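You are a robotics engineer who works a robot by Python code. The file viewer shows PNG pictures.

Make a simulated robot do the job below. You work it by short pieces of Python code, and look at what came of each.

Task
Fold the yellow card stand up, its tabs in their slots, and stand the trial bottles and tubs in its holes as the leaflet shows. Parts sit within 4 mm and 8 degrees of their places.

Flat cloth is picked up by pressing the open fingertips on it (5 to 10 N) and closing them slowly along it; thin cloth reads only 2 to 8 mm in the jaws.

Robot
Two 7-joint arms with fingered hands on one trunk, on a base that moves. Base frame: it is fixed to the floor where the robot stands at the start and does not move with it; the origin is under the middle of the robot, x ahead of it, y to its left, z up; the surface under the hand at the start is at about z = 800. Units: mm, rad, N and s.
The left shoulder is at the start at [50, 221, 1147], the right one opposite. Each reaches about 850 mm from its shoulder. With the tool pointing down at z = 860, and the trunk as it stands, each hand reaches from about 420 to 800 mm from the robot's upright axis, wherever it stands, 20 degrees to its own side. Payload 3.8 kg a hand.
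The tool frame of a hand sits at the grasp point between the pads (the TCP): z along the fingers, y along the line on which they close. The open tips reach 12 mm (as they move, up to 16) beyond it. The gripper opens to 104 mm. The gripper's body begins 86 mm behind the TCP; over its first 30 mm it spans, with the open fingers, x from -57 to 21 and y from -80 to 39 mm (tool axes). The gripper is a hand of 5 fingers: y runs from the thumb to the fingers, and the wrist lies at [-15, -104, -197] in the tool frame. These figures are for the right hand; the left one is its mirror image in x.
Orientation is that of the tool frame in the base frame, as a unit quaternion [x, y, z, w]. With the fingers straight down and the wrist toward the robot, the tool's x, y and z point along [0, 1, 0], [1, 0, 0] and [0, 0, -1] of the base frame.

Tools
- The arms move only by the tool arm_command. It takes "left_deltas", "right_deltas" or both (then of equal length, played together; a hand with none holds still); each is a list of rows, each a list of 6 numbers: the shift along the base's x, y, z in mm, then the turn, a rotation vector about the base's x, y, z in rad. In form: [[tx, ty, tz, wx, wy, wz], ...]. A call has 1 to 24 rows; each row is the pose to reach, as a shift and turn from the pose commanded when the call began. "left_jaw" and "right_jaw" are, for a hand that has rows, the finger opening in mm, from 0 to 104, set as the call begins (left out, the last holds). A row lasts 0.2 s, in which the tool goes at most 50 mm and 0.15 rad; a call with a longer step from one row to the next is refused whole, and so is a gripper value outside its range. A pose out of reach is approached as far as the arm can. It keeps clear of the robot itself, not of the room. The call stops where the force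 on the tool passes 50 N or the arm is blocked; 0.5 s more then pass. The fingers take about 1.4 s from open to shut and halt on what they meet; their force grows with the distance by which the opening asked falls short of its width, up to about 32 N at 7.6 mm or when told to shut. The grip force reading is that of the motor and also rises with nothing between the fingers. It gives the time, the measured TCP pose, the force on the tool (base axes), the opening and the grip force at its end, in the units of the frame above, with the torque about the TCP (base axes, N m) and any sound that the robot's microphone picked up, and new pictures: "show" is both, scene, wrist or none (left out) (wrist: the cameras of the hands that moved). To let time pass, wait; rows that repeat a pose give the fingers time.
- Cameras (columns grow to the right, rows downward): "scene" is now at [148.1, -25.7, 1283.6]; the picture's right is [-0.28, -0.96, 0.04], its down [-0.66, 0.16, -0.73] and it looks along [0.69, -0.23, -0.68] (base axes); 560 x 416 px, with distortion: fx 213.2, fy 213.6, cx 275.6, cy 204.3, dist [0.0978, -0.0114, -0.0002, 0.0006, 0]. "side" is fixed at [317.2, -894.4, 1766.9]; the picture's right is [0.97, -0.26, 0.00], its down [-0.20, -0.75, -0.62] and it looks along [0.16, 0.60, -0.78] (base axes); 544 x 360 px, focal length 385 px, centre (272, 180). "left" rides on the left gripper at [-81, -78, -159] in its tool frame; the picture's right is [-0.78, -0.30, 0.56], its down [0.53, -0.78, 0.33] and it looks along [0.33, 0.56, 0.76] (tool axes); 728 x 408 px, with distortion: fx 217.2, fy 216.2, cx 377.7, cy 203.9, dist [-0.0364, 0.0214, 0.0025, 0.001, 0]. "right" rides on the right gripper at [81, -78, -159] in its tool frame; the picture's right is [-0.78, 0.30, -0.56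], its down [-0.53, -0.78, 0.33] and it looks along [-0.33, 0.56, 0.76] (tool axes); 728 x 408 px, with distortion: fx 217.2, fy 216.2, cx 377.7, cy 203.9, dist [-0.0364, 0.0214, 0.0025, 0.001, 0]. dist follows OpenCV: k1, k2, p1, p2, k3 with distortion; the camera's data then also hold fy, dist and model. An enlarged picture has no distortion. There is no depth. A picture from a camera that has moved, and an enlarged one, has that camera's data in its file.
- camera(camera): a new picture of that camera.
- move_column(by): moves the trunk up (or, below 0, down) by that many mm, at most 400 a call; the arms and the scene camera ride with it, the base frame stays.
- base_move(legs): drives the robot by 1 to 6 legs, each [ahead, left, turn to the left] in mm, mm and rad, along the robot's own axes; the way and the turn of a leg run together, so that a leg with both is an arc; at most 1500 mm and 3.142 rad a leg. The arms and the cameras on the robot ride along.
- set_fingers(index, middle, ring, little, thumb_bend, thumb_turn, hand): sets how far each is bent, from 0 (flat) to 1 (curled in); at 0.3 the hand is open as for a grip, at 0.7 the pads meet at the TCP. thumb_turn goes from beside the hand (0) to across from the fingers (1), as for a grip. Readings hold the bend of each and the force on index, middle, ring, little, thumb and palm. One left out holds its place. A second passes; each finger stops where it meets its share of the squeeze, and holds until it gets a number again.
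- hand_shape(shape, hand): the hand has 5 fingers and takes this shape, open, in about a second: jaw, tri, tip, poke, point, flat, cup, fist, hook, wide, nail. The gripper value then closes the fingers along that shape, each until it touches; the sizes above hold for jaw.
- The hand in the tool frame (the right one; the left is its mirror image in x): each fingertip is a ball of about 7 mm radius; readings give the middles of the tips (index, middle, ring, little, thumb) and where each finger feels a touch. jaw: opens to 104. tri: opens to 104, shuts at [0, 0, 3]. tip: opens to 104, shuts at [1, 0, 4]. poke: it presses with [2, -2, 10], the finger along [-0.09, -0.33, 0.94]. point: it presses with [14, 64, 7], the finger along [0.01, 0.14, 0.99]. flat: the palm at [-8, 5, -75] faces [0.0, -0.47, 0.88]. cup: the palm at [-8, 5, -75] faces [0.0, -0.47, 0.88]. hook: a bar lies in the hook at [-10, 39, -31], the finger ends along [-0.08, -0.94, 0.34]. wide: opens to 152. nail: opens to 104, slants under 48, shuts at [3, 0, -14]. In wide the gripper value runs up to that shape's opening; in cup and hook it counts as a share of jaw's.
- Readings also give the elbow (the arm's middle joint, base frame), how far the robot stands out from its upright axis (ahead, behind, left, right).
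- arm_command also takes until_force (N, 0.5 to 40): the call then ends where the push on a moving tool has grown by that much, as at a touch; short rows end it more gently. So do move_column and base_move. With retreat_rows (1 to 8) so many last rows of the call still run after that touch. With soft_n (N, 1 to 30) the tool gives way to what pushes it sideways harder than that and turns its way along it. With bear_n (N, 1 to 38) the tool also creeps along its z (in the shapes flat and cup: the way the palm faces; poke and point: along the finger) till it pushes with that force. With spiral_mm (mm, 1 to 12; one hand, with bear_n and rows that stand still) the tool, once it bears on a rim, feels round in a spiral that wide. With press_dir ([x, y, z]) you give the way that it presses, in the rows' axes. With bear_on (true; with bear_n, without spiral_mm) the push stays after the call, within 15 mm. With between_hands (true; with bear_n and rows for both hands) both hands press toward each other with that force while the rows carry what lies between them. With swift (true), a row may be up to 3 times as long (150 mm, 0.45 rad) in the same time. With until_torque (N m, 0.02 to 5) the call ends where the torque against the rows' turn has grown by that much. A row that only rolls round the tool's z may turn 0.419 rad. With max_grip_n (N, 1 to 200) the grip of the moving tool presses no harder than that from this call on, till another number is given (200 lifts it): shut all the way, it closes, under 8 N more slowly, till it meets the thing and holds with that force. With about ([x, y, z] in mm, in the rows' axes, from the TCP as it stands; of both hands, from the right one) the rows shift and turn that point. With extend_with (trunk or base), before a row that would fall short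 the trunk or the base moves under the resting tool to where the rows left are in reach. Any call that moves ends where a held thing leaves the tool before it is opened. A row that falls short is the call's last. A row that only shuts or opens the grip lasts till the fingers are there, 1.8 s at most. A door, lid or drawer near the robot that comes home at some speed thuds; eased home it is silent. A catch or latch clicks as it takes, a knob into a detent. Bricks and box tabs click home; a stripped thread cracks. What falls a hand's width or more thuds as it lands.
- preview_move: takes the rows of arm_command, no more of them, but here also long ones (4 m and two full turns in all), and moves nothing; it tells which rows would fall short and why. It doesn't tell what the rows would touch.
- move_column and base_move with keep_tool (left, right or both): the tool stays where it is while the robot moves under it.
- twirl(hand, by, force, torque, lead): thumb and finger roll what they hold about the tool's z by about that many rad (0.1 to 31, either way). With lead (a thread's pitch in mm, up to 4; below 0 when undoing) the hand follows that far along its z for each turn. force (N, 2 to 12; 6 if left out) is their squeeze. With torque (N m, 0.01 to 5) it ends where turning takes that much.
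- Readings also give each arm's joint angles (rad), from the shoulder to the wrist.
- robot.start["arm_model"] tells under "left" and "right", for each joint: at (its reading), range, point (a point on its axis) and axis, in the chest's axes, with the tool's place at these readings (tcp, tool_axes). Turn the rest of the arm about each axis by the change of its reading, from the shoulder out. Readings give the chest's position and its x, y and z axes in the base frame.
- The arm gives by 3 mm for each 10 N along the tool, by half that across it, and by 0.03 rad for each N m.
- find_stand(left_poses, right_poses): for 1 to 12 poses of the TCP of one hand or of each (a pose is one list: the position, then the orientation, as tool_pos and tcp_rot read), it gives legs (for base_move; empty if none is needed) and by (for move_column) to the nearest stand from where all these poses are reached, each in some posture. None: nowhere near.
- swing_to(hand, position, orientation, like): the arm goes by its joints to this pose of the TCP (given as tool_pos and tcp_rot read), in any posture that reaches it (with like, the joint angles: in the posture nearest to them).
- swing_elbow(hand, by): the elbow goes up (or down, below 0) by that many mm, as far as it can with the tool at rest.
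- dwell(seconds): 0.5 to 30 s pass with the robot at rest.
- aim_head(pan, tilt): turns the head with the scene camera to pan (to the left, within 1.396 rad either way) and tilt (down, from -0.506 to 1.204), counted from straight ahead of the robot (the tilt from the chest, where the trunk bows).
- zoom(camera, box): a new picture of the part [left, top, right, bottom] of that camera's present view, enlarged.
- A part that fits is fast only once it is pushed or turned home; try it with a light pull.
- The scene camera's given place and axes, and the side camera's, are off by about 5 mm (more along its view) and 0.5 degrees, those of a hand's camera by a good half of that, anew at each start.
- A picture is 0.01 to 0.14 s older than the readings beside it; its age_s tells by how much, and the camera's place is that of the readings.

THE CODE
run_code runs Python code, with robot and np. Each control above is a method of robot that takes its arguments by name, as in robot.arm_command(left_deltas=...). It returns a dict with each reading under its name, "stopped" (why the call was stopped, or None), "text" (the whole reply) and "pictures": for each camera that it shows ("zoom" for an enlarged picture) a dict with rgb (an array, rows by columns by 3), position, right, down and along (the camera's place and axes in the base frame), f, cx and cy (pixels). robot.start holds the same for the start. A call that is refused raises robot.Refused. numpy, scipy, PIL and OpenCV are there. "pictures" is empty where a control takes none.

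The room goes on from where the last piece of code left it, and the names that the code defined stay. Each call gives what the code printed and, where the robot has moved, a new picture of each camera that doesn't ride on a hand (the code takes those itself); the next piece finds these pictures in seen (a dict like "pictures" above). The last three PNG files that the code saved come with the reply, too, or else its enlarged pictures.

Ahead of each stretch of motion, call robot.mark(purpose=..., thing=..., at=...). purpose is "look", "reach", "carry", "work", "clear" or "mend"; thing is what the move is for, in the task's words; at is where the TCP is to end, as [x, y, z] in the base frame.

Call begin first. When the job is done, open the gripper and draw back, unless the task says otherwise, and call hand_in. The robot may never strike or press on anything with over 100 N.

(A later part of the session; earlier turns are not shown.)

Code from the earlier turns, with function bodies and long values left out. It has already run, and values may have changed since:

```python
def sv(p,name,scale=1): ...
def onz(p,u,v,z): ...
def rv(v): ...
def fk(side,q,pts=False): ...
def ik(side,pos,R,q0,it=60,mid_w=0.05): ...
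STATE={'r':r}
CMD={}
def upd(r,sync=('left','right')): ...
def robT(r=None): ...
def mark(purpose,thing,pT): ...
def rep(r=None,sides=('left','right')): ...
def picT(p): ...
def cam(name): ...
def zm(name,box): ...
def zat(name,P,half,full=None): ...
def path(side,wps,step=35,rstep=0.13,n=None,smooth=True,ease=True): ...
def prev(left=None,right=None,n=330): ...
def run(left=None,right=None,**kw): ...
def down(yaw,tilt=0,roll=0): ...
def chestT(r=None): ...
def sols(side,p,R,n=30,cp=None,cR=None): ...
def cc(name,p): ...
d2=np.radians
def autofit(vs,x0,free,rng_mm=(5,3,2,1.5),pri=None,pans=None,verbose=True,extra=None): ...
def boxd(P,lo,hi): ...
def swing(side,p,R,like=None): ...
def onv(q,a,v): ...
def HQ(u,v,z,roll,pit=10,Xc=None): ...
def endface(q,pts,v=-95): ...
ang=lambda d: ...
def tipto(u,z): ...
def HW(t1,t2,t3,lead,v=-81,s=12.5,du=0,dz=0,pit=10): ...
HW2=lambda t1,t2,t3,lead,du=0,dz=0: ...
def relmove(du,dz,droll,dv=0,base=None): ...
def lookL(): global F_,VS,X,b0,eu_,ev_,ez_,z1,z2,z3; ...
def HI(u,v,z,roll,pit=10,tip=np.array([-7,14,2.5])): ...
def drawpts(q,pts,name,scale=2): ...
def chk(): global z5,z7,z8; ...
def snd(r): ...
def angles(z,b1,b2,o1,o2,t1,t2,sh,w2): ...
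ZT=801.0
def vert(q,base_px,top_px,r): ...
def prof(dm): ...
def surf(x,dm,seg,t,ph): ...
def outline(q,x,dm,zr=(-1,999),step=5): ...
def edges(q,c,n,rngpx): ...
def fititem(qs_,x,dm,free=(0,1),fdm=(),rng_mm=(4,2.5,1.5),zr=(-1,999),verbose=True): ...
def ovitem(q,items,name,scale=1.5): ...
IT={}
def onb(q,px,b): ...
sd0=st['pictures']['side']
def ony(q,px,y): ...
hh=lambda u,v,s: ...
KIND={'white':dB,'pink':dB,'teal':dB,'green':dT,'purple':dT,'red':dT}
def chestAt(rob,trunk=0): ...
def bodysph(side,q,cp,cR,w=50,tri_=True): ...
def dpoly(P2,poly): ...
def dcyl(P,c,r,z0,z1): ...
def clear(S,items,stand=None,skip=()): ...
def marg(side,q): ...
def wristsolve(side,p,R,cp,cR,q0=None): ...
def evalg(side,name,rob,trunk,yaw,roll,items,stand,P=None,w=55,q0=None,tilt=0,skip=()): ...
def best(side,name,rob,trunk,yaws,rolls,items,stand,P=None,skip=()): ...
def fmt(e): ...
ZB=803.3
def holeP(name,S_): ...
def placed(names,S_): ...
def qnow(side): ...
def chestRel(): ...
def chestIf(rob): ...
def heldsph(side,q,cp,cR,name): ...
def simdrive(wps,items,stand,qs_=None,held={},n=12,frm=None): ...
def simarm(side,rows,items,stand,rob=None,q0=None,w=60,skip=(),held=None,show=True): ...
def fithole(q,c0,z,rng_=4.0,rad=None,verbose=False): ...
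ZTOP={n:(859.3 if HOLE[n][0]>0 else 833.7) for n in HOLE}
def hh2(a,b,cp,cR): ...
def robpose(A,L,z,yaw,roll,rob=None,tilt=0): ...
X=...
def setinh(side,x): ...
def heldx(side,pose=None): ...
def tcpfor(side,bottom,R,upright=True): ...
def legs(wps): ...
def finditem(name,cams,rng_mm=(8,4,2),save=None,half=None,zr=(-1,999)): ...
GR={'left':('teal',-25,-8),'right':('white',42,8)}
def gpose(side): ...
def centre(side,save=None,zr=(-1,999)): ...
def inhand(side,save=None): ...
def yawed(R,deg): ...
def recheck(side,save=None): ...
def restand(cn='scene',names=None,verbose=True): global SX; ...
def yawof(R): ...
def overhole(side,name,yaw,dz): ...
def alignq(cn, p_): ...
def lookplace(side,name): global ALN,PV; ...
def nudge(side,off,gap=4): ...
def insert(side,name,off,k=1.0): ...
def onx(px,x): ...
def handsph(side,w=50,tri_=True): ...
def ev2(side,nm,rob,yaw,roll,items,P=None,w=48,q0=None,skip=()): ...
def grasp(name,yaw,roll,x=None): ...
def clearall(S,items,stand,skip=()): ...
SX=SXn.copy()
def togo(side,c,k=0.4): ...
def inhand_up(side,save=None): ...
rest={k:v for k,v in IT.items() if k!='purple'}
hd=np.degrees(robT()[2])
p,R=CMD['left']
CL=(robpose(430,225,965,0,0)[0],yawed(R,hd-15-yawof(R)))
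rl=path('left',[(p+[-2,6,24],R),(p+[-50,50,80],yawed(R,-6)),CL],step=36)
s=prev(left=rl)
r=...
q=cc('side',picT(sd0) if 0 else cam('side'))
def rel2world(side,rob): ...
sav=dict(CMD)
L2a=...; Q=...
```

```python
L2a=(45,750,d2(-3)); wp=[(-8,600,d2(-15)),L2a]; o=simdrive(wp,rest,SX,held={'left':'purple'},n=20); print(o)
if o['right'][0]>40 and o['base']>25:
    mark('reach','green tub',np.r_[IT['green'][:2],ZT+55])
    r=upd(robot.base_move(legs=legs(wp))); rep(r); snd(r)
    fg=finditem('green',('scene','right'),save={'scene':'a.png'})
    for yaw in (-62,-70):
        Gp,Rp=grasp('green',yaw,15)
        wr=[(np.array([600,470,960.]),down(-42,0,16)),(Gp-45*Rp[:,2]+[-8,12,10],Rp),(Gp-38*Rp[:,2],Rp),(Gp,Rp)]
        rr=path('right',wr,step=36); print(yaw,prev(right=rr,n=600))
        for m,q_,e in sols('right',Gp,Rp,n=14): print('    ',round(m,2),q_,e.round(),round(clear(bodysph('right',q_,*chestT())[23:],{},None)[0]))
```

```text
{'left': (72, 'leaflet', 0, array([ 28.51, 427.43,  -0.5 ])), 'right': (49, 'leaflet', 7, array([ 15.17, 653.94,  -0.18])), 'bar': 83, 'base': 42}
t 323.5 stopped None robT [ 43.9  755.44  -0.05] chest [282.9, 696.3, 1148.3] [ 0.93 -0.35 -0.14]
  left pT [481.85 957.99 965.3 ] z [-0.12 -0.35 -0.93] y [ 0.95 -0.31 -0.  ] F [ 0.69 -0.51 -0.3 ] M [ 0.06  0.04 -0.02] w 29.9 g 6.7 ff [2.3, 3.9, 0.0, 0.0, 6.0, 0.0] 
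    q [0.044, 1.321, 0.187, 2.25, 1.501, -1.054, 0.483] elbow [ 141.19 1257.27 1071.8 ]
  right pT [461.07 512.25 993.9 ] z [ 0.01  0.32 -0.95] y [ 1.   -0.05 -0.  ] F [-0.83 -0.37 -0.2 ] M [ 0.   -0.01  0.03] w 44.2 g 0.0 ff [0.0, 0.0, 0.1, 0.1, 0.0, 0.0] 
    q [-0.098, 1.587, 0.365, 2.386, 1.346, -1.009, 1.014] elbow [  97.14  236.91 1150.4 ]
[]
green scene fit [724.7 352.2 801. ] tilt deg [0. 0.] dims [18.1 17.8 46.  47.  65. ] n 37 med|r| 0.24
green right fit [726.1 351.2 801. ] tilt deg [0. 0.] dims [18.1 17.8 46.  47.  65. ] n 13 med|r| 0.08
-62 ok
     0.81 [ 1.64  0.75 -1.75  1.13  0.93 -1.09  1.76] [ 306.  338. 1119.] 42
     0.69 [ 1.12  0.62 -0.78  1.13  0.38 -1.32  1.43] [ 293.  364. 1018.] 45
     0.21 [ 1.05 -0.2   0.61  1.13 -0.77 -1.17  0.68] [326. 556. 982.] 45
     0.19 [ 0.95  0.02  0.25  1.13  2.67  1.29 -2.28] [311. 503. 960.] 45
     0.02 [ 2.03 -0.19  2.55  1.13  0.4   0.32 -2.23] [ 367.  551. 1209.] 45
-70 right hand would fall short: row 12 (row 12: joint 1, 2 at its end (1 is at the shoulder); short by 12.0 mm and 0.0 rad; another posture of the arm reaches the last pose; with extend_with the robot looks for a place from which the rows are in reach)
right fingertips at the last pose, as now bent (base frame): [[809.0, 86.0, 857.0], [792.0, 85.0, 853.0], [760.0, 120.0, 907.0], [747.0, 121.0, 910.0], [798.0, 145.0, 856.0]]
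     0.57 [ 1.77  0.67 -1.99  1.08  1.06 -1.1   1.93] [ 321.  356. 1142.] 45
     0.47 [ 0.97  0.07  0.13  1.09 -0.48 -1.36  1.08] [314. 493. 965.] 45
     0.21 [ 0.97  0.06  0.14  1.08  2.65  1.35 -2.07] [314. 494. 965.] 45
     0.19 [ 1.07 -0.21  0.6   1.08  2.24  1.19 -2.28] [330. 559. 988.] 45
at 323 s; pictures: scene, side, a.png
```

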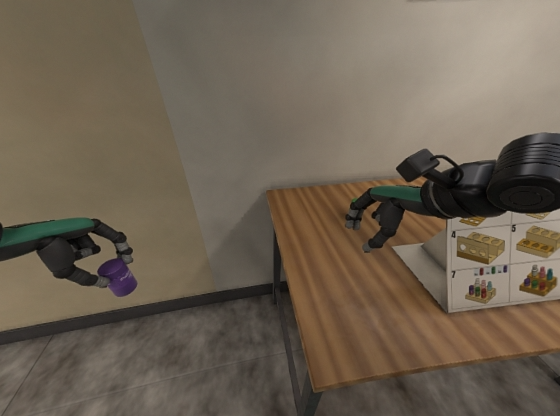

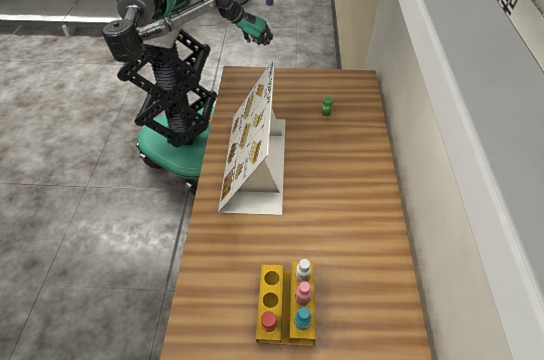

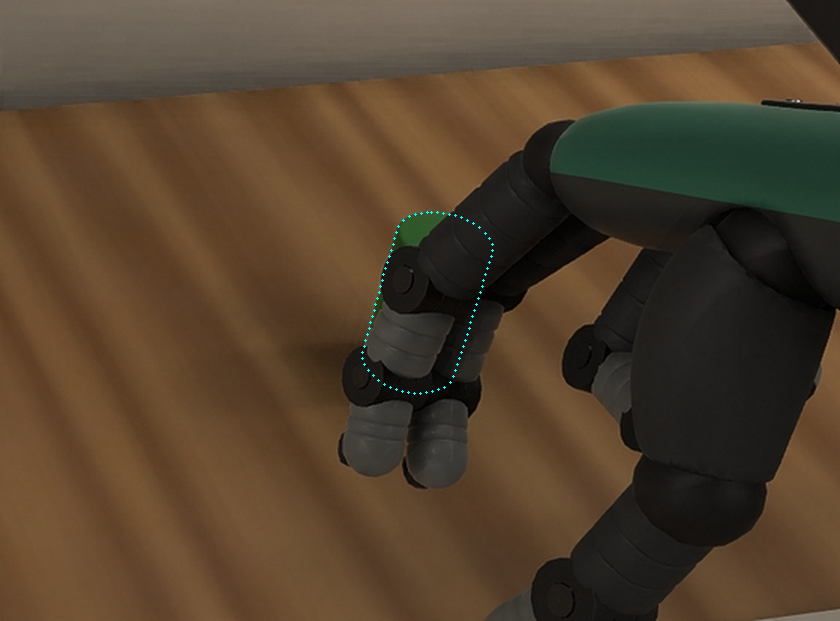

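```python
IT['green'][:2]=[725.3,352.5]; GR['right']=('green',-62,15); Gp,Rp=gpose('right'); cp,cR=chestT()
for P_,R_ in ((Gp-50*Rp[:,2]+[-6,8,8],Rp),(np.array([670,405,930.]),down(-56,0,15))):
    for seed in ([1.12,0.62,-0.78,1.13,0.38,-1.32,1.43],[1.0,0.8,-0.6,1.4,0.5,-1.35,1.3],[1.0,0.45,-0.4,1.3,0.2,-1.4,1.3]):
        q1,e1,e2=ik('right',cR.T@(P_-cp),cR.T@R_,np.array(seed),it=20); q0=qnow('right'); cs=[];zs=[]
        for t in np.linspace(0,1,12):
            q_=q0+(q1-q0)*t; S=bodysph('right',q_,cp,cR,60); cs.append(round(clear(S,rest,None)[0])); zs.append((cp+cR@fk('right',q_)[0]).round())
        print(P_.round(),q1,'m %.2f'%marg('right',q1),cs,'mid',zs[4],zs[8])
```

```text
[707. 354. 914.] [ 1.15  0.69 -0.75  1.29  0.43 -1.46  1.42] m 0.55 [128, 76, 30, -8, -16, -22, -27, -20, -18, 5, 31, 39] mid [562. 358. 972.] [643. 327. 909.]
[707. 354. 914.] [ 1.12  0.66 -0.68  1.29  0.39 -1.47  1.39] m 0.53 [128, 76, 30, -8, -17, -22, -25, -22, -21, 3, 30, 39] mid [563. 354. 975.] [643. 321. 912.]
[707. 354. 914.] [ 1.01  0.52 -0.42  1.29  0.18 -1.52  1.25] m 0.49 [128, 74, 27, -9, -17, -14, -17, -30, -31, -4, 26, 39] mid [569. 335. 991.] [645. 296. 922.]
[670. 405. 930.] [ 1.08  0.76 -0.74  1.57  0.48 -1.56  1.45] m 0.45 [128, 86, 49, 18, -7, -13, -15, -5, 16, 37, 53, 56] mid [541. 391. 970.] [612. 373. 924.]
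[670. 405. 930.] [ 1.04  0.73 -0.68  1.57  0.44 -1.58  1.42] m 0.43 [128, 85, 48, 17, -9, -14, -19, -8, 13, 35, 53, 56] mid [542. 388. 972.] [613. 369. 925.]
[670. 405. 930.] [ 0.91  0.56 -0.42  1.57  0.23 -1.64  1.25] m 0.37 [128, 84, 44, 11, -10, -17, -21, -14, 0, 24, 54, 56] mid [548. 371. 983.] [616. 348. 931.]
at 323 s; pictures: none, as the robot has not moved
```

```python
r=upd(robot.swing_elbow(hand='right',by=-130),sync=('right',)); rep(r,('right',))
wr=[(np.array([600,465,960.]),down(-42,0,16)),(Gp-45*Rp[:,2]+[-8,12,10],Rp),(Gp-38*Rp[:,2],Rp)]
rr=path('right',wr,step=36); Q=simarm('right',rr+[(Gp,Rp)],rest,SX,w=58,skip=('green',)); cp,cR=chestT()
print([round(clear(bodysph('right',q_,cp,cR)[23:],{},None)[0]) for q_ in Q]); print(prev(right=rr+[(Gp,Rp)]))
```

```text
t 324.0 stopped None robT [ 43.97 755.57  -0.05] chest [284.2, 699.5, 1147.5] [ 0.92 -0.35 -0.14]
  right pT [460.61 513.68 995.  ] z [ 0.01  0.31 -0.95] y [ 1.   -0.05 -0.  ] F [-0.13 -0.25 -0.6 ] M [ 0.01 -0.01 -0.01] w 44.2 g 0.1 ff [0.1, 0.0, 0.0, 0.0, 0.0, 0.0] 
    q [-0.098, 1.587, 0.365, 2.386, 1.346, -1.009, 1.014] elbow [  97.14  236.91 1150.4 ]
right 12 rows; worst (43, 'table', 6, 'row', 11) min joint margin 0.00 q end [-1.15  2.55  0.69  1.13  1.34 -0.82  1.9 ] elbow [ 325.  371. 1189.]
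[131, 122, 112, 104, 97, 91, 82, 77, 81, 79, 59, 45]
ok
at 324 s; pictures: scene, side
```

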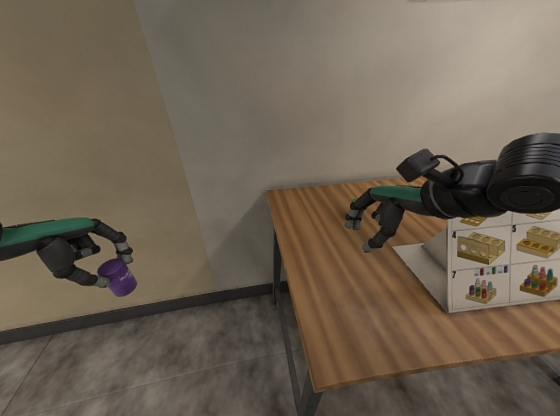

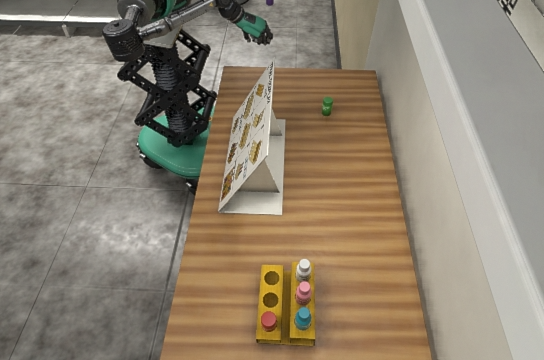

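```python
print([l for l in r['text'].split('\n') if ':' not in l[:30] or 'elbow' in l])
for yaw,roll in ((-62,15),(-55,15),(-48,15),(-55,20),(-50,10)):
    Gp,Rp=grasp('green',yaw,roll)
    wr=[(np.array([600,465,960.]),down(yaw*.65,0,16)),(Gp-45*Rp[:,2]+[-8,12,10],Rp),(Gp-38*Rp[:,2],Rp),(Gp,Rp)]
    rr=path('right',wr,step=36); print(yaw,roll,end=' '); Q=simarm('right',rr,rest,SX,w=58,skip=('green',))
    print('    ',[round(clear(bodysph('right',q_,cp,cR)[23:],{},None)[0]) for q_ in Q],prev(right=rr+[(Gp+[8,-6,-6],Rp)],n=120))
```

```text
['left_elbow: [522.0, 1150.3, 1073.0]', 'right_elbow: [165.6, 195.3, 1150.4]', 'right hand out of reach, approached as far as the arm can: row 1']
-62 15 right 12 rows; worst (43, 'table', 6, 'row', 11) min joint margin 0.00 q end [-1.15  2.55  0.69  1.13  1.35 -0.82  1.9 ] elbow [ 325.  371. 1189.]
     [130, 120, 110, 101, 95, 88, 80, 77, 82, 77, 58, 45] right hand would fall short: row 13 (row 13: joint 1, 2 at its end (1 is at the shoulder); short by 8.0 mm and 0.0 rad; 
-55 15 right 11 rows; worst (43, 'leaflet', 42, 'row', 10) min joint margin 0.03 q end [-1.13  2.52  0.66  1.15  1.36 -0.72  1.78] elbow [ 319.  364. 1193.]
     [125, 112, 101, 93, 85, 77, 74, 72, 66, 48, 43] ok
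-48 15 right 11 rows; worst (31, 'leaflet', 42, 'row', 10) min joint margin 0.04 q end [-1.11  2.5   0.64  1.16  1.4  -0.62  1.64] elbow [ 314.  358. 1194.]
     [124, 109, 97, 88, 81, 74, 73, 61, 52, 36, 31] ok
-55 20 right 11 rows; worst (33, 'leaflet', 43, 'row', 9) min joint margin 0.05 q end [-1.1   2.48  0.63  1.21  1.28 -0.64  1.9 ] elbow [ 310.  354. 1195.]
     [125, 112, 101, 93, 85, 74, 69, 59, 49, 33, 33] ok
-50 10 right 11 rows; worst (44, 'table', 6, 'row', 10) min joint margin 0.01 q end [-1.14  2.55  0.67  1.1   1.44 -0.74  1.59] elbow [ 324.  370. 1190.]
     [124, 109, 98, 89, 83, 78, 80, 78, 72, 53, 45] right hand would fall short: row 12 (row 12: joint 1, 2 at its end (1 is at the shoulder); short by 7.0 mm and 0.0 rad;
at 324 s; pictures: scene, side
```

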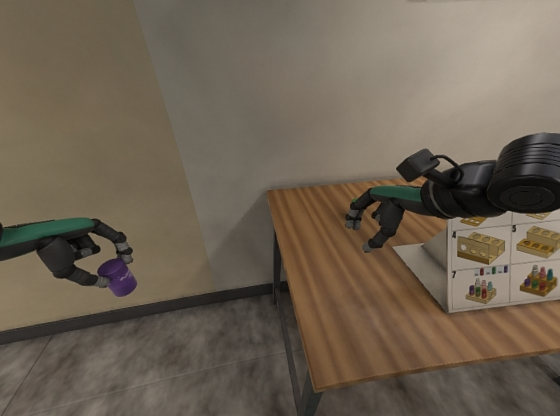

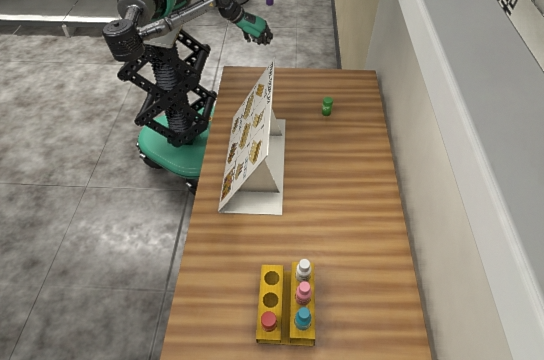

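```python
q0=qnow('right'); Gp,Rp=grasp('green',-62,15); sav=dict(CMD)
for P_,yw in (([540,540,980],-30),([580,540,970],-38),([560,500,975],-35),([520,510,985],-25)):
    P_=np.array(P_,float); R_=down(yw,0,16)
    for seed in ([0.7,1.05,-0.4,2.0,0.9,-1.4,1.2],[0.8,1.2,-0.6,2.0,1.1,-1.3,1.3]):
        q1,e1,e2=ik('right',cR.T@(P_-cp),cR.T@R_,np.array(seed),it=12); cs=[];zs=[]
        for t in np.linspace(0,1,10):
            q_=q0+(q1-q0)*t; S=bodysph('right',q_,cp,cR,60); cs.append(round(clear(S,rest,None)[0])); zs.append((cp+cR@fk('right',q_)[0]).round())
        print(P_,q1,'m %.2f'%marg('right',q1),min(cs),'mid',zs[5],end=' | ')
        CMD['right']=(P_,R_); rr=path('right',[(Gp-45*Rp[:,2]+[-8,14,10],Rp),(Gp-38*Rp[:,2],Rp),(Gp,Rp)],step=36); simarm('right',rr,rest,SX,q0=q1,w=58,skip=('green',)); CMD.update(sav)
```

```text
[540. 540. 980.] [ 0.91  0.88 -0.6   2.21  0.69 -1.71  1.38] m 0.30 80 mid [500. 477. 967.] | right 9 rows; worst (43, 'table', 6, 'row', 8) min joint margin 0.33 q end [ 1.13  0.63 -0.81  1.13  0.41 -1.31  1.44] elbow [ 293.  364. 1022.]
[540. 540. 980.] [ 1.03  0.97 -0.74  2.21  0.76 -1.64  1.46] m 0.31 85 mid [500. 484. 968.] | right 9 rows; worst (43, 'leaflet', 42, 'row', 7) min joint margin 0.40 q end [ 1.19  0.67 -0.93  1.13  0.48 -1.28  1.49] elbow [ 293.  357. 1035.]
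[580. 540. 970.] [ 0.98  0.76 -0.69  2.05  0.56 -1.75  1.45] m 0.26 58 mid [523. 460. 955.] | right 8 rows; worst (43, 'table', 6, 'row', 7) min joint margin 0.31 q end [ 1.13  0.63 -0.8   1.13  0.4  -1.31  1.44] elbow [ 293.  365. 1021.]
[580. 540. 970.] [ 1.08  0.84 -0.81  2.05  0.64 -1.69  1.53] m 0.31 63 mid [522. 468. 956.] | right 8 rows; worst (43, 'leaflet', 42, 'row', 6) min joint margin 0.36 q end [ 1.19  0.67 -0.92  1.13  0.48 -1.28  1.49] elbow [ 293.  357. 1034.]
[560. 500. 975.] [ 0.89  0.92 -0.57  2.13  0.68 -1.66  1.37] m 0.34 61 mid [512. 455. 969.] | right 8 rows; worst (43, 'table', 6, 'row', 7) min joint margin 0.37 q end [ 1.12  0.63 -0.78  1.13  0.39 -1.31  1.43] elbow [ 293.  366. 1020.]
[560. 500. 975.] [ 1.01  1.01 -0.72  2.13  0.76 -1.59  1.45] m 0.39 67 mid [511. 463. 969.] | right 8 rows; worst (43, 'leaflet', 42, 'row', 6) min joint margin 0.43 q end [ 1.18  0.67 -0.91  1.13  0.47 -1.29  1.48] elbow [ 293.  358. 1033.]
[520. 510. 985.] [ 0.79  1.04 -0.46  2.27  0.83 -1.59  1.28] m 0.24 87 mid [490. 476. 979.] | right 9 rows; worst (43, 'table', 6, 'row', 8) min joint margin 0.38 q end [ 1.12  0.63 -0.78  1.13  0.39 -1.31  1.43] elbow [ 293.  366. 1020.]
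[520. 510. 985.] [ 0.94  1.15 -0.63  2.27  0.9  -1.5   1.36] m 0.25 92 mid [489. 482. 980.] | right 9 rows; worst (43, 'leaflet', 42, 'row', 7) min joint margin 0.38 q end [ 1.18  0.66 -0.9   1.13  0.47 -1.29  1.48] elbow [ 293.  358. 1032.]
at 324 s; pictures: none, as the robot has not moved
```

```python
GR['right']=('green',-62,15); Gp,Rp=gpose('right')
r=swing('right',np.array([540,540,980.]),down(-30,0,16),like=[0.97,0.92,-0.67,2.21,0.72,-1.67,1.42]); rep(r,('right',)); snd(r)
rr=path('right',[(Gp-45*Rp[:,2]+[-10,18,12],Rp),(Gp-38*Rp[:,2],Rp)],step=36); Q=simarm('right',rr+[(Gp,Rp)],rest,SX,w=58,skip=('green',)); s=prev(right=rr+[(Gp,Rp)]); print(s)
cp,cR=chestT(); cs=[round(clear(bodysph('right',q_,cp,cR)[23:],{},None)[0]) for q_ in Q]; print(cs)
if s=='ok' and min(cs)>35 and not r['stopped']:
    r=run(right=rr,right_jaw=60); rep(r,('right',)); snd(r); print(clear(bodysph('right',qnow('right'),*chestT())[23:],{},None)); cr_=centre('right','a.png')
```

```text
t 326.4 stopped None robT [ 43.97 755.57  -0.05] chest [285.2, 699.5, 1148.7] [ 0.92 -0.35 -0.15]
  right pT [540.38 541.28 980.4 ] z [ 0.14  0.24 -0.96] y [ 0.86 -0.5   0.  ] F [-0.1  -0.35 -0.4 ] M [-0.    0.01  0.03] w 44.2 g 0.0 ff [0.0, 0.0, 0.1, 0.0, 0.0, 0.0] 
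    q [0.948, 0.915, -0.651, 2.21, 0.714, -1.679, 1.414] elbow [ 225.94  302.   1024.9 ]
[]
right 9 rows; worst (43, 'table', 6, 'row', 8) min joint margin 0.35 q end [ 1.15  0.65 -0.85  1.13  0.44 -1.3   1.46] elbow [ 293.  361. 1028.]
ok
[137, 115, 96, 85, 81, 75, 61, 44, 45]
  off right [ 1.82 -3.15  1.9 ] 0.005066553299235038
t 328.5 stopped None robT [ 43.97 755.57  -0.05] chest [284.6, 699.5, 1149.5] [ 0.92 -0.35 -0.14]
  right pT [717.47 344.79 896.7 ] z [ 0.23  0.13 -0.97] y [ 0.47 -0.88 -0.  ] F [ 0.35 -0.1   0.3 ] M [0.   0.05 0.  ] w 58.0 g 0.1 ff [0.1, 0.0, 0.0, 0.0, 0.0, 0.0] 
    q [1.145, 0.674, -0.756, 1.206, 0.431, -1.384, 1.4] elbow [ 289.05  351.11 1032.1 ]
[]
(np.float64(42.95560637159625), 'leaflet', 19)
right green fit [728.6 353.6 801. ] tilt deg [0. 0.] dims [18.1 17.8 46.  47.  65. ] n 102 med|r| 0.06
   tips centre (y,x,z) [  1.7 -12.7  92.4] track [ 1.8 -3.1  1.9] w 58.0
at 329 s; pictures: scene, side, a.png
```

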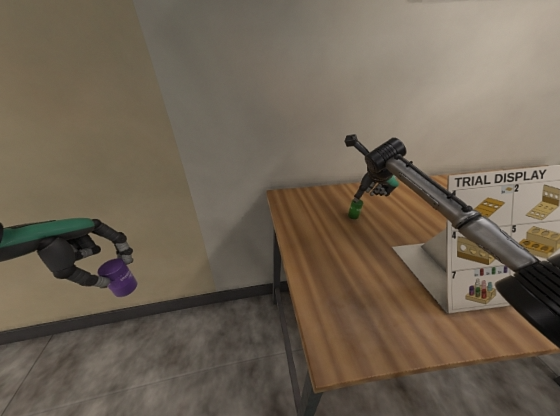

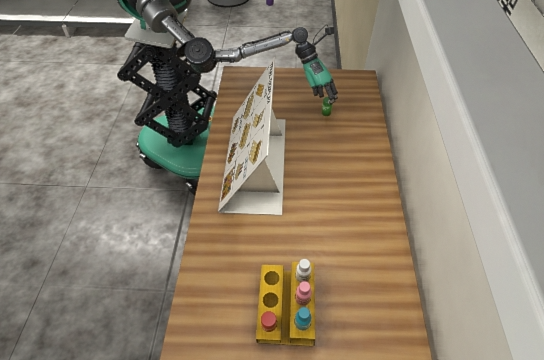

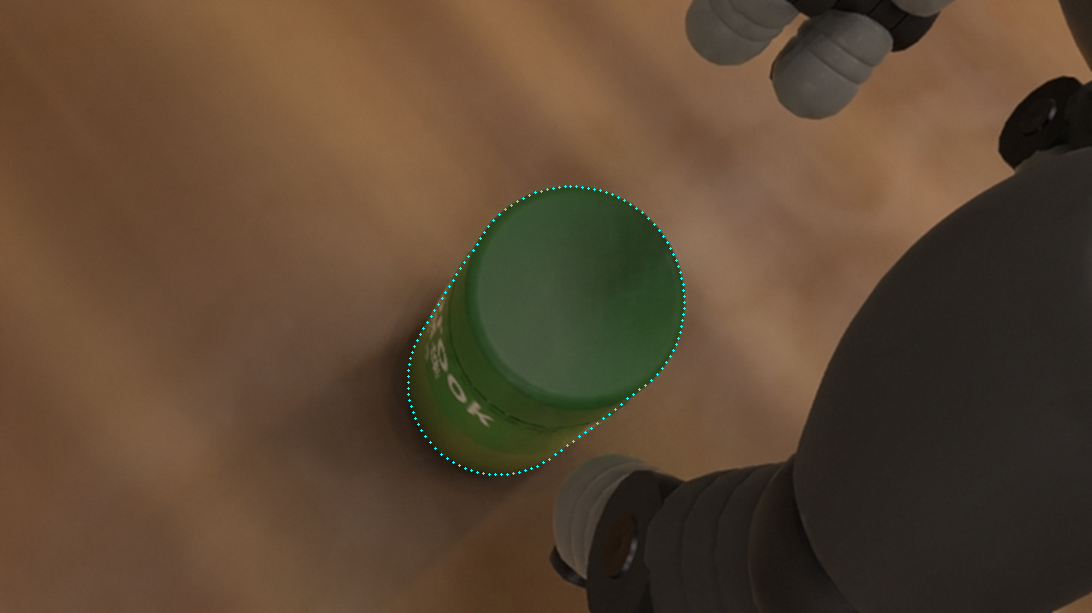

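```python
tg=togo('right',cr_); tg=(tg[0],yawed(tg[1],-3)); GR['right']=('green',-65,15)
rr=path('right',[tg],n=3); Q=simarm('right',rr,rest,SX,w=56,skip=('green',)); cp,cR=chestT(); cs=[round(clear(bodysph('right',q_,cp,cR)[23:],{},None)[0]) for q_ in Q]; s=prev(right=rr); print(s,cs)
if s=='ok' and min(cs)>28:
    r=run(right=rr,right_jaw=55); print(r['stopped'],r['right_finger forces'],r['right_contact_force']); cr_=centre('right','a.png')
```

```text
right 3 rows; worst (43, 'table', 6, 'row', 2) min joint margin 0.64 q end [ 1.14  0.6  -0.8   1.1   0.37 -1.33  1.48] elbow [ 298.  372. 1023.]
ok [48, 50, 45]
None [0.0, 0.1, 0.2, 0.1, 0.1, 0.0] [-0.3, 0.8, 0.0]
right green fit [727.4 353.9 801. ] tilt deg [0. 0.] dims [18.1 17.8 46.  47.  65. ] n 114 med|r| 0.16
   tips centre (y,x,z) [-0.2 -0.6 56.3] track [-1.2 -1.3  2.6] w 55.1
at 330 s; pictures: scene, side, a.png
```

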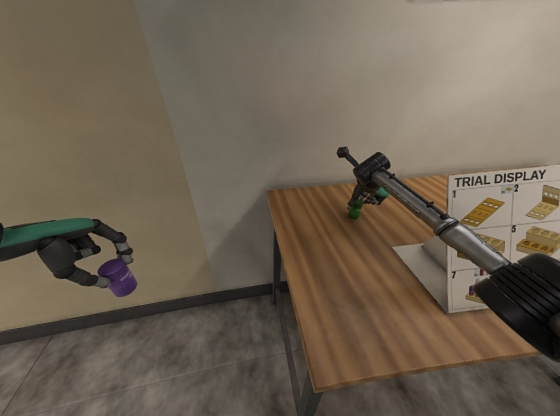

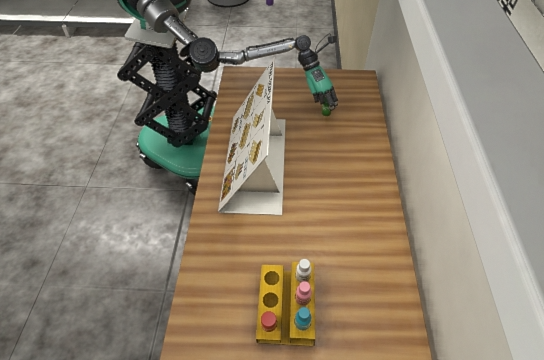

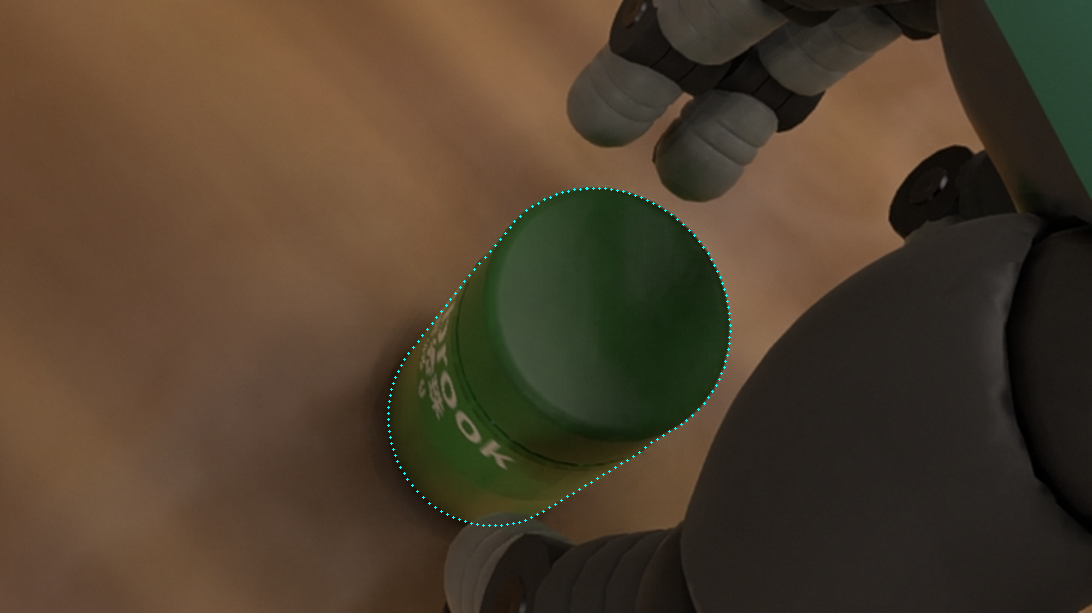

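```python
p,R=CMD['right']; r=run(right=[(p+[0,0,-1],R)],right_jaw=22,max_grip_n=10); rep(r,('right',)); snd(r)
xr=inhand_up('right','a.png')
rest={k:v for k,v in IT.items() if k not in('purple','green')}; hd=np.degrees(robT()[2])
p,R=CMD['right']; CR=(robpose(440,-150,965,0,0)[0],yawed(R,hd+10-yawof(R)))
rr=path('right',[(p+[-4,8,24],R),(np.array([610,490,950.]),yawed(R,24)),CR],step=36); Q=simarm('right',rr[1:],rest,SX,w=34,held='green'); s=prev(right=rr); print(s)
cp,cR=chestT(); cs=[round(clear(bodysph('right',q_,cp,cR)[23:],{},None)[0]) for q_ in Q]; print(cs)
Sp=(-45,-400,0); wp=[(-115,560,d2(-3)),(-115,-310,0),Sp]
print(simdrive(wp,rest,SX,qs_={'left':qnow('left'),'right':Q[-1]},held={'left':'purple','right':'green'},n=24))
if s=='ok' and 26<r['right_width']<36 and min(cs)>35:
    mark('carry','green tub',holeP('green',SX)+[0,0,59])
    r=run(right=rr); rep(r); snd(r); xr=recheck('right','b.png')
```

```text
t 330.3 stopped None robT [ 43.97 755.57  -0.05] chest [284.4, 699.7, 1149.6] [ 0.92 -0.35 -0.14]
  right pT [725.91 352.15 858.9 ] z [ 0.24  0.11 -0.97] y [ 0.42 -0.91 -0.  ] F [-0.31  0.63 -0.2 ] M [ 0.02 -0.    0.02] w 28.5 g 5.3 ff [1.2, 1.5, 0.0, 0.1, 2.3, 0.0] 
    q [1.127, 0.6, -0.778, 1.103, 0.36, -1.335, 1.475] elbow [ 295.37  371.45 1022.3 ]
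[]
fit [726.8 353.6 801. ] tilt deg [0. 0.] dims [18.1 17.8 46.  47.  65. ] n 61 med|r| 0.07
right 12 rows; worst (49, 'table', 50, 'row', 0) min joint margin 0.17 q end [ 0.9   1.19 -0.68  2.34  1.11 -1.23  0.94] elbow [ 173.  262. 1068.]
ok
[70, 85, 100, 107, 119, 128, 139, 146, 149, 151, 152, 152]
{'left': (58, 'leaflet', 7, array([ -63.26, -376.52,    0.  ])), 'right': (93, 'leaflet', 7, array([-120.6 ,   68.25,   -0.02])), 'bar': 110, 'base': 53}
t 333.5 stopped None robT [ 43.87 755.54  -0.05] chest [284.4, 699.6, 1149.0] [ 0.92 -0.35 -0.14]
  left pT [483.21 961.9  962.9 ] z [-0.11 -0.36 -0.93] y [ 0.95 -0.31  0.  ] F [-0.51 -0.38 -0.9 ] M [0.   0.03 0.01] w 30.2 g 6.8 ff [2.4, 3.8, 0.1, 0.0, 5.9, 0.0] 
    q [0.042, 1.323, 0.188, 2.248, 1.501, -1.054, 0.483] elbow [ 140.63 1253.82 1077.3 ]
  right pT [474.97 581.12 962.4 ] z [-0.03  0.25 -0.97] y [0.99 0.12 0.  ] F [-1.17 -0.28 -1.6 ] M [0.01 0.03 0.03] w 29.4 g 10.2 ff [4.2, 4.6, 0.0, 0.1, 8.5, 0.0] 
    q [0.785, 1.127, -0.56, 2.342, 1.079, -1.292, 0.902] elbow [ 173.37  267.67 1048.2 ]
[]
right green model [474.  582.2 904.5] fit [475.1 584.3 904.5] tilt deg [0.8 1.3] dims [18.1 17.8 46.  47.  65. ] n 110 med|r| 0.07
at 333 s; pictures: scene, side, a.png, b.png
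```

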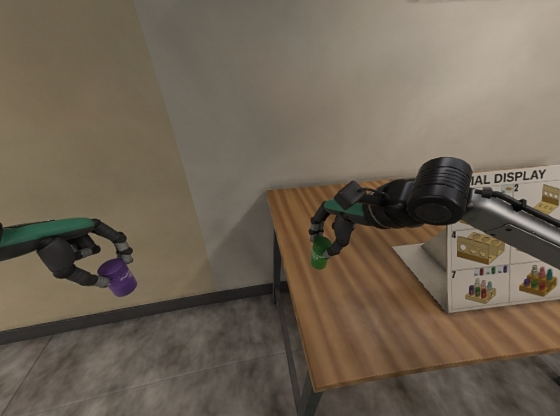

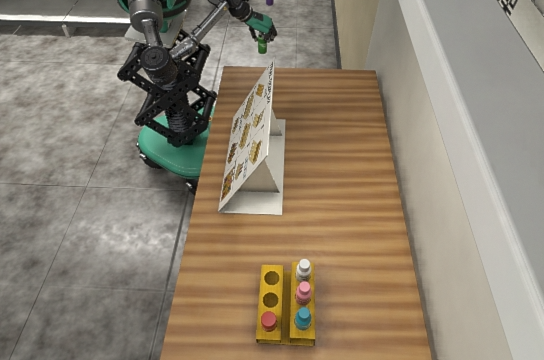

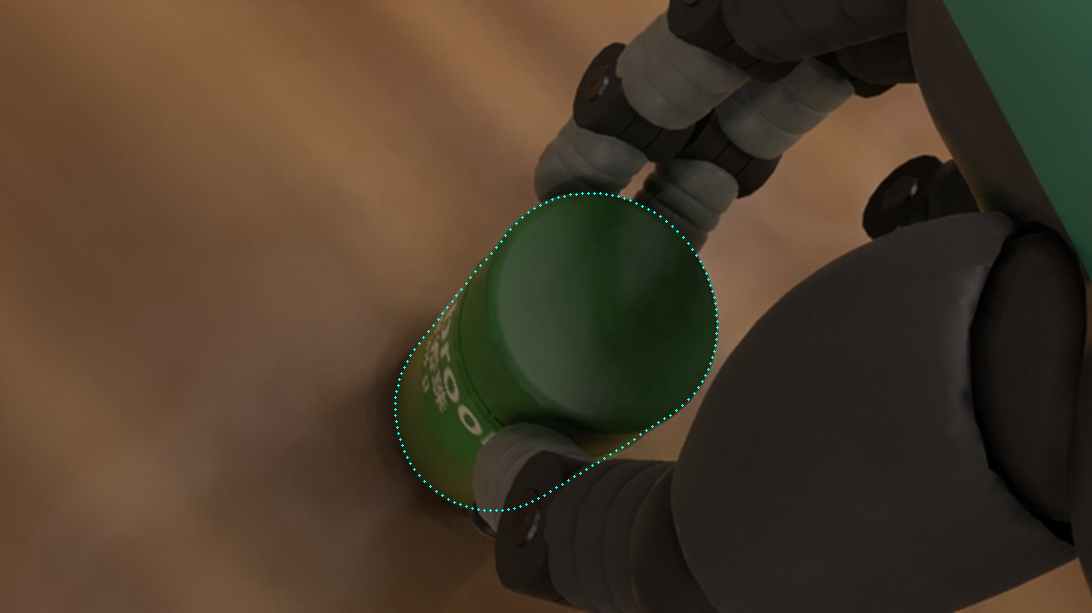

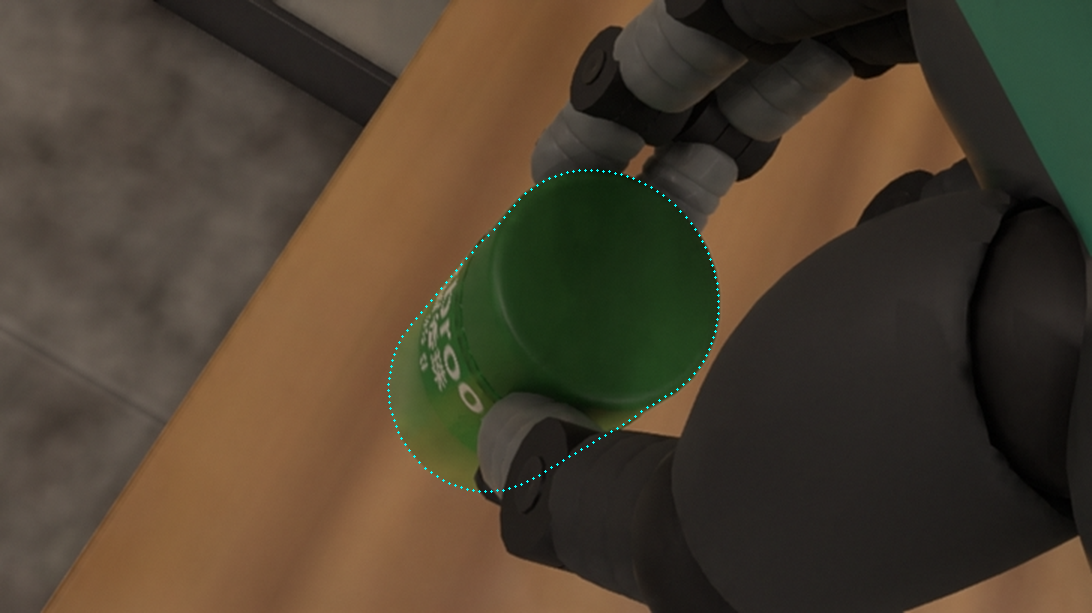

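```python
Sp=(-45,-410,0); wp=[(-115,560,d2(-3)),(-120,-325,0),Sp]; o=simdrive(wp,rest,SX,held={'left':'purple','right':'green'},n=24); print(o)
if o['left'][0]>50 and o['right'][0]>50:
    r=upd(robot.base_move(legs=legs(wp))); rep(r); snd(r)
    xl=recheck('left','a.png'); xr=recheck('right','b.png')
    SXn,q=restand(names=('purple','green')); sv(q,'c.png',1.5)
    Xm=X.copy(); Xm[:3]=SX; Xf=autofit([('scene',zat('scene',np.r_[SX[:2],840],55))],Xm,[0,1,2],rng_mm=(6,3,2),pri=[8,8,3],pans=['T2','L2'])
```

```text
{'left': (63, 'leaflet', 16, array([ -45., -410.,    0.])), 'right': (93, 'leaflet', 7, array([-117.27,  483.07,   -0.05])), 'bar': 111, 'base': 54}
t 341.7 stopped None robT [ -31.66 -429.08    0.01] chest [-151.9, -406.2, 1149.6] [ 0.94 -0.29 -0.15]
  left pT [ 396.61 -197.09  963.8 ] z [-0.09 -0.36 -0.93] y [ 0.97 -0.25 -0.  ] F [ 0.   0.  -0.2] M [0.04 0.   0.  ] w 30.4 g 6.8 ff [2.0, 3.7, 0.0, 0.0, 5.9, 0.1] 
    q [0.042, 1.323, 0.188, 2.248, 1.501, -1.054, 0.483] elbow [  36.5    75.37 1074.3 ]
  right pT [ 413.58 -578.41  961.  ] z [-0.05  0.25 -0.97] y [ 0.98  0.18 -0.  ] F [ 1.07 -0.07 -0.8 ] M [-0.01  0.01  0.02] w 29.7 g 10.9 ff [4.8, 4.5, 0.0, 0.0, 8.7, 0.0] 
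    q [0.787, 1.126, -0.56, 2.34, 1.079, -1.293, 0.902] elbow [ 127.76 -907.43 1047.1 ]
[]
left purple model [ 395.4 -198.2  906.9] fit [ 396.8 -200.2  906.9] tilt deg [-1.4  0.3] dims [18.1 17.8 46.  47.  65. ] n 96 med|r| 0.07
right green model [ 413.3 -575.1  903.1] fit [ 412.9 -574.5  903.1] tilt deg [1.5 1.7] dims [18.1 17.8 46.  47.  65. ] n 109 med|r| 0.10
stand scene [ 596.8 -387.8   -0.2] n 2 res 0.1
{'scene:T2': (23, 0.25), 'scene:L2': (10, 0.28)} shifts [-0.04  0.52]
fit [ 595.72 -387.79   -0.12   91.13   89.55   90.8    86.89   91.76   89.73    0.      0.      0.  ]
at 342 s; pictures: scene, side, a.png, b.png, c.png
```

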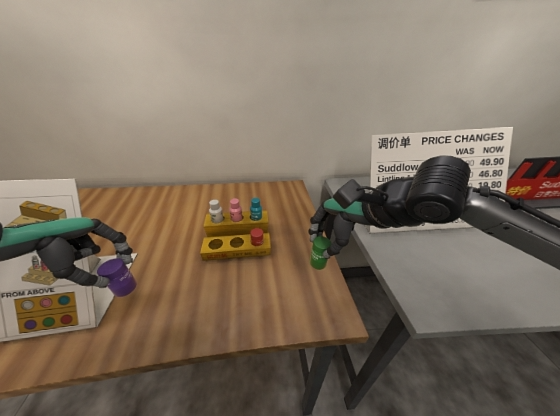

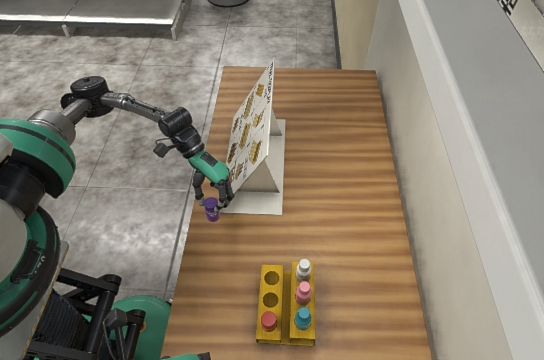

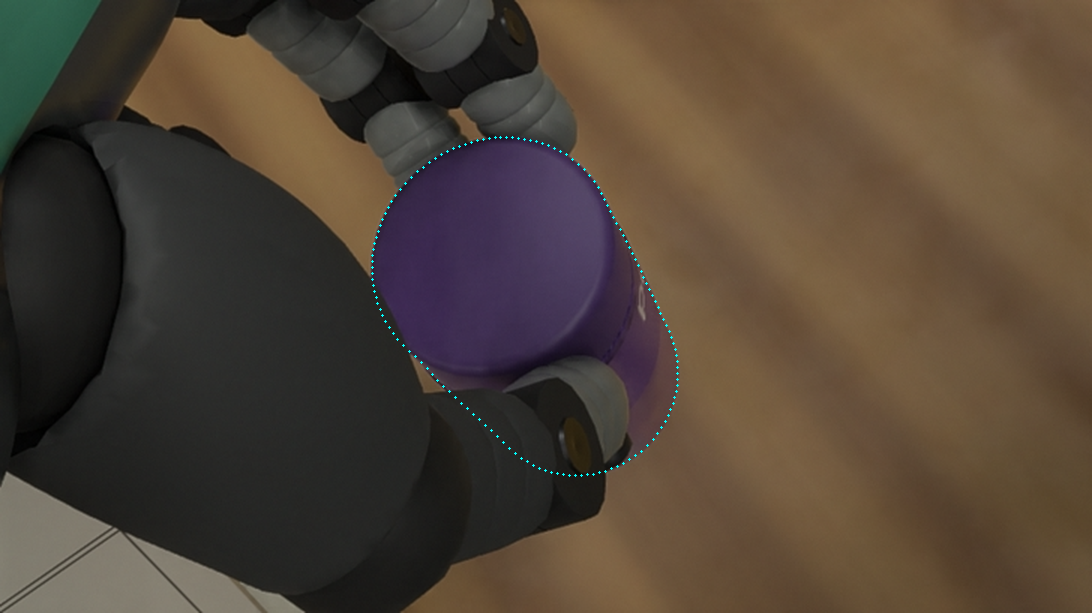

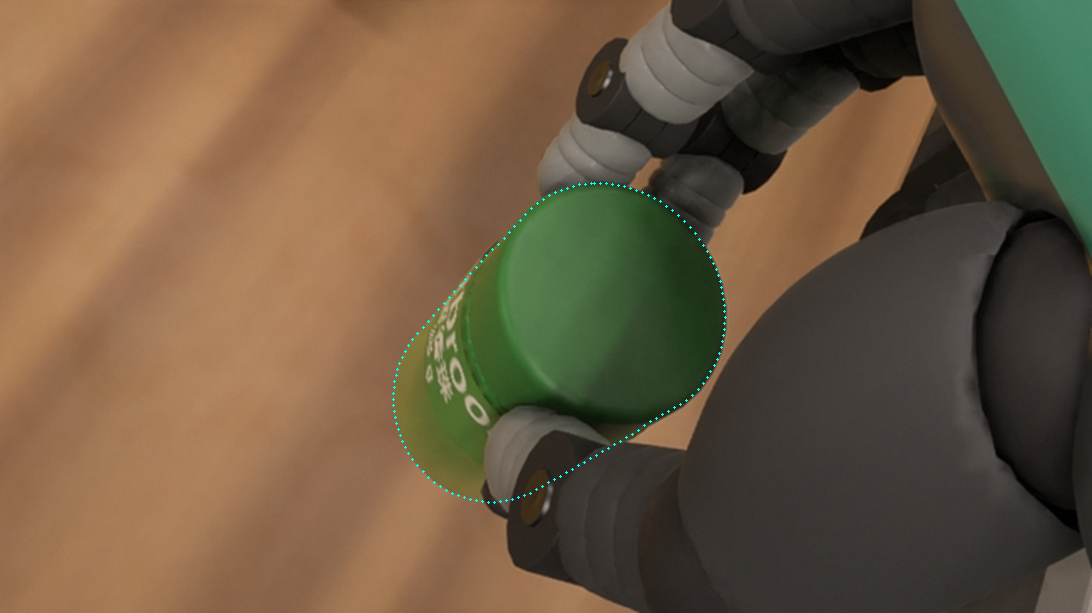

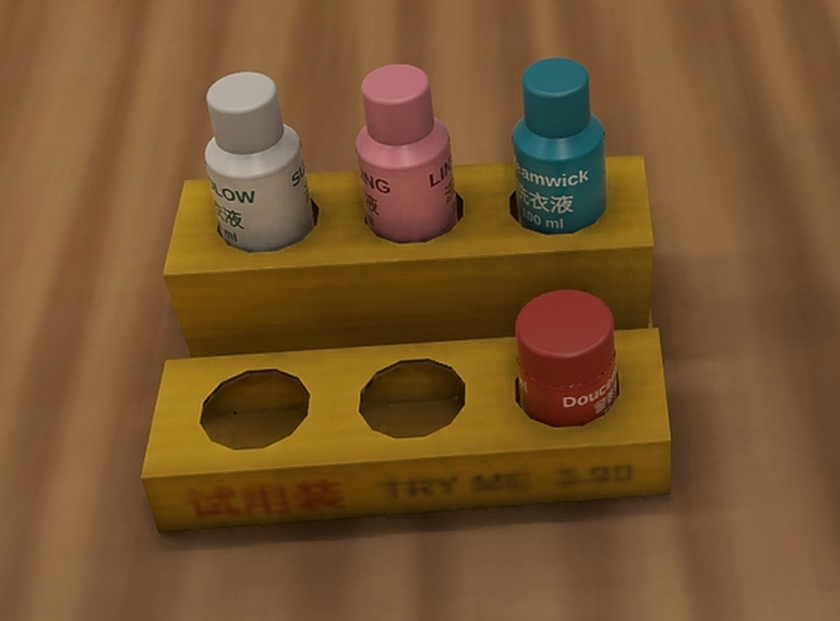

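```python
SX=np.array([596.0,-387.8,-0.15]); IT.update(placed(['white','pink','teal','red'],SX)); rest={k:v for k,v in IT.items() if k not in('purple','green')}
cp,cR=chestT()
def fingerroom(side,name,yaw,items,w):
    P,R=overhole(side,name,yaw,ZB-ZTOP[name]); q_,ok=wristsolve(side,P,R,cp,cR,qnow(side)); S=bodysph(side,q_,cp,cR,w); out={}
    for k in items: out[k]=round(clear(S[:31]+0,{k:items[k]},None)[0]) 
    L=(S[:,:3]-[SX[0],SX[1],0])@rv([0,0,d2(SX[2])]); out['tall']=round((boxd(L,[11,-95,801],[69,95,860])-S[:,3]).min()); out['leaflet']=round(clear(S[31:],{},None)[0]); out['m']=round(marg(side,q_),2)
    return out
for yaw in (-25,-15,-5,10): print('green',yaw,fingerroom('right','green',yaw,rest,42))
for yaw in (-10,5,15,25): print('purple',yaw,fingerroom('left','purple',yaw,{**rest,**placed(['green'],SX)},42))
```

```text
green -25 {'pink': 20, 'red': 14, 'teal': 30, 'white': 47, 'tall': 15, 'leaflet': 115, 'm': np.float64(0.43)}
green -15 {'pink': 16, 'red': 14, 'teal': 28, 'white': 47, 'tall': 14, 'leaflet': 116, 'm': np.float64(0.54)}
green -5 {'pink': 14, 'red': 16, 'teal': 28, 'white': 45, 'tall': 11, 'leaflet': 119, 'm': np.float64(0.65)}
green 10 {'pink': 12, 'red': 17, 'teal': 30, 'white': 39, 'tall': 9, 'leaflet': 126, 'm': np.float64(0.73)}
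purple -10 {'pink': 39, 'red': 45, 'teal': 45, 'white': 11, 'green': 27, 'tall': 6, 'leaflet': 58, 'm': np.float64(0.84)}
purple 5 {'pink': 45, 'red': 45, 'teal': 45, 'white': 14, 'green': 34, 'tall': 9, 'leaflet': 92, 'm': np.float64(0.75)}
purple 15 {'pink': 45, 'red': 45, 'teal': 45, 'white': 17, 'green': 32, 'tall': 12, 'leaflet': 116, 'm': np.float64(0.71)}
purple 25 {'pink': 45, 'red': 45, 'teal': 45, 'white': 21, 'green': 27, 'tall': 14, 'leaflet': 118, 'm': np.float64(0.62)}
at 342 s; pictures: none, as the robot has not moved
```

```python
tg=overhole('right','green',-15,9); p,R=CMD['right']
rr=path('right',[(np.array([515,-425,945.]),tg[1]),(tg[0]+[-8,-3,12],tg[1]),tg],step=34)
Q=simarm('right',rr,rest,SX,w=32,held='green'); print(min(hh2(qnow('left'),b,cp,cR) for b in Q)); s=prev(right=rr); print(s)
if s=='ok':
    mark('carry','green tub',tg[0]-[0,0,39])
    r=run(right=rr); rep(r,('right',)); snd(r); off,xj=lookplace('right','green')
```

```text
right 8 rows; worst (13, 'stand', 50, 'row', 7) min joint margin 0.23 q end [ 1.21  0.27 -1.14  1.6   0.45 -1.51  1.43] elbow [ 282. -703. 1015.]
112
ok
  off right [-2.76  3.51 -0.08] 0.0017750876112728132
t 343.9 stopped None robT [ -31.97 -428.76    0.01] chest [-150.9, -403.4, 1148.3] [ 0.94 -0.29 -0.15]
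  right pT [ 550.26 -385.84  900.6 ] z [ 0.08  0.21 -0.97] y [ 0.97 -0.26  0.02] F [-0.06 -0.13  0.  ] M [-0.01 -0.01  0.  ] w 29.7 g 10.5 ff [4.6, 4.5, 0.1, 0.0, 8.5, 0.0] 
    q [1.14, 0.237, -1.054, 1.606, 0.375, -1.543, 1.374] elbow [ 275.48 -690.89  997.1 ]
[]
right shift [-0.   3.4] foot-hole [-0.3 -0.3] tilt [ 0.9 -0.1] own hole ([4.0, -0.3], 43)
scene shift [0.8 0.9] foot-hole [-3.   0.6] tilt [ 0.  -0.6] own hole ([-0.0, -0.0], 43)
joint foot-hole [-1.4  0.4 13.2] tilt [-0.6 -1.4] | model gap 8.8 track [-2.8  3.5 -0.1]
at 344 s; pictures: scene, side, a.png, b.png
```

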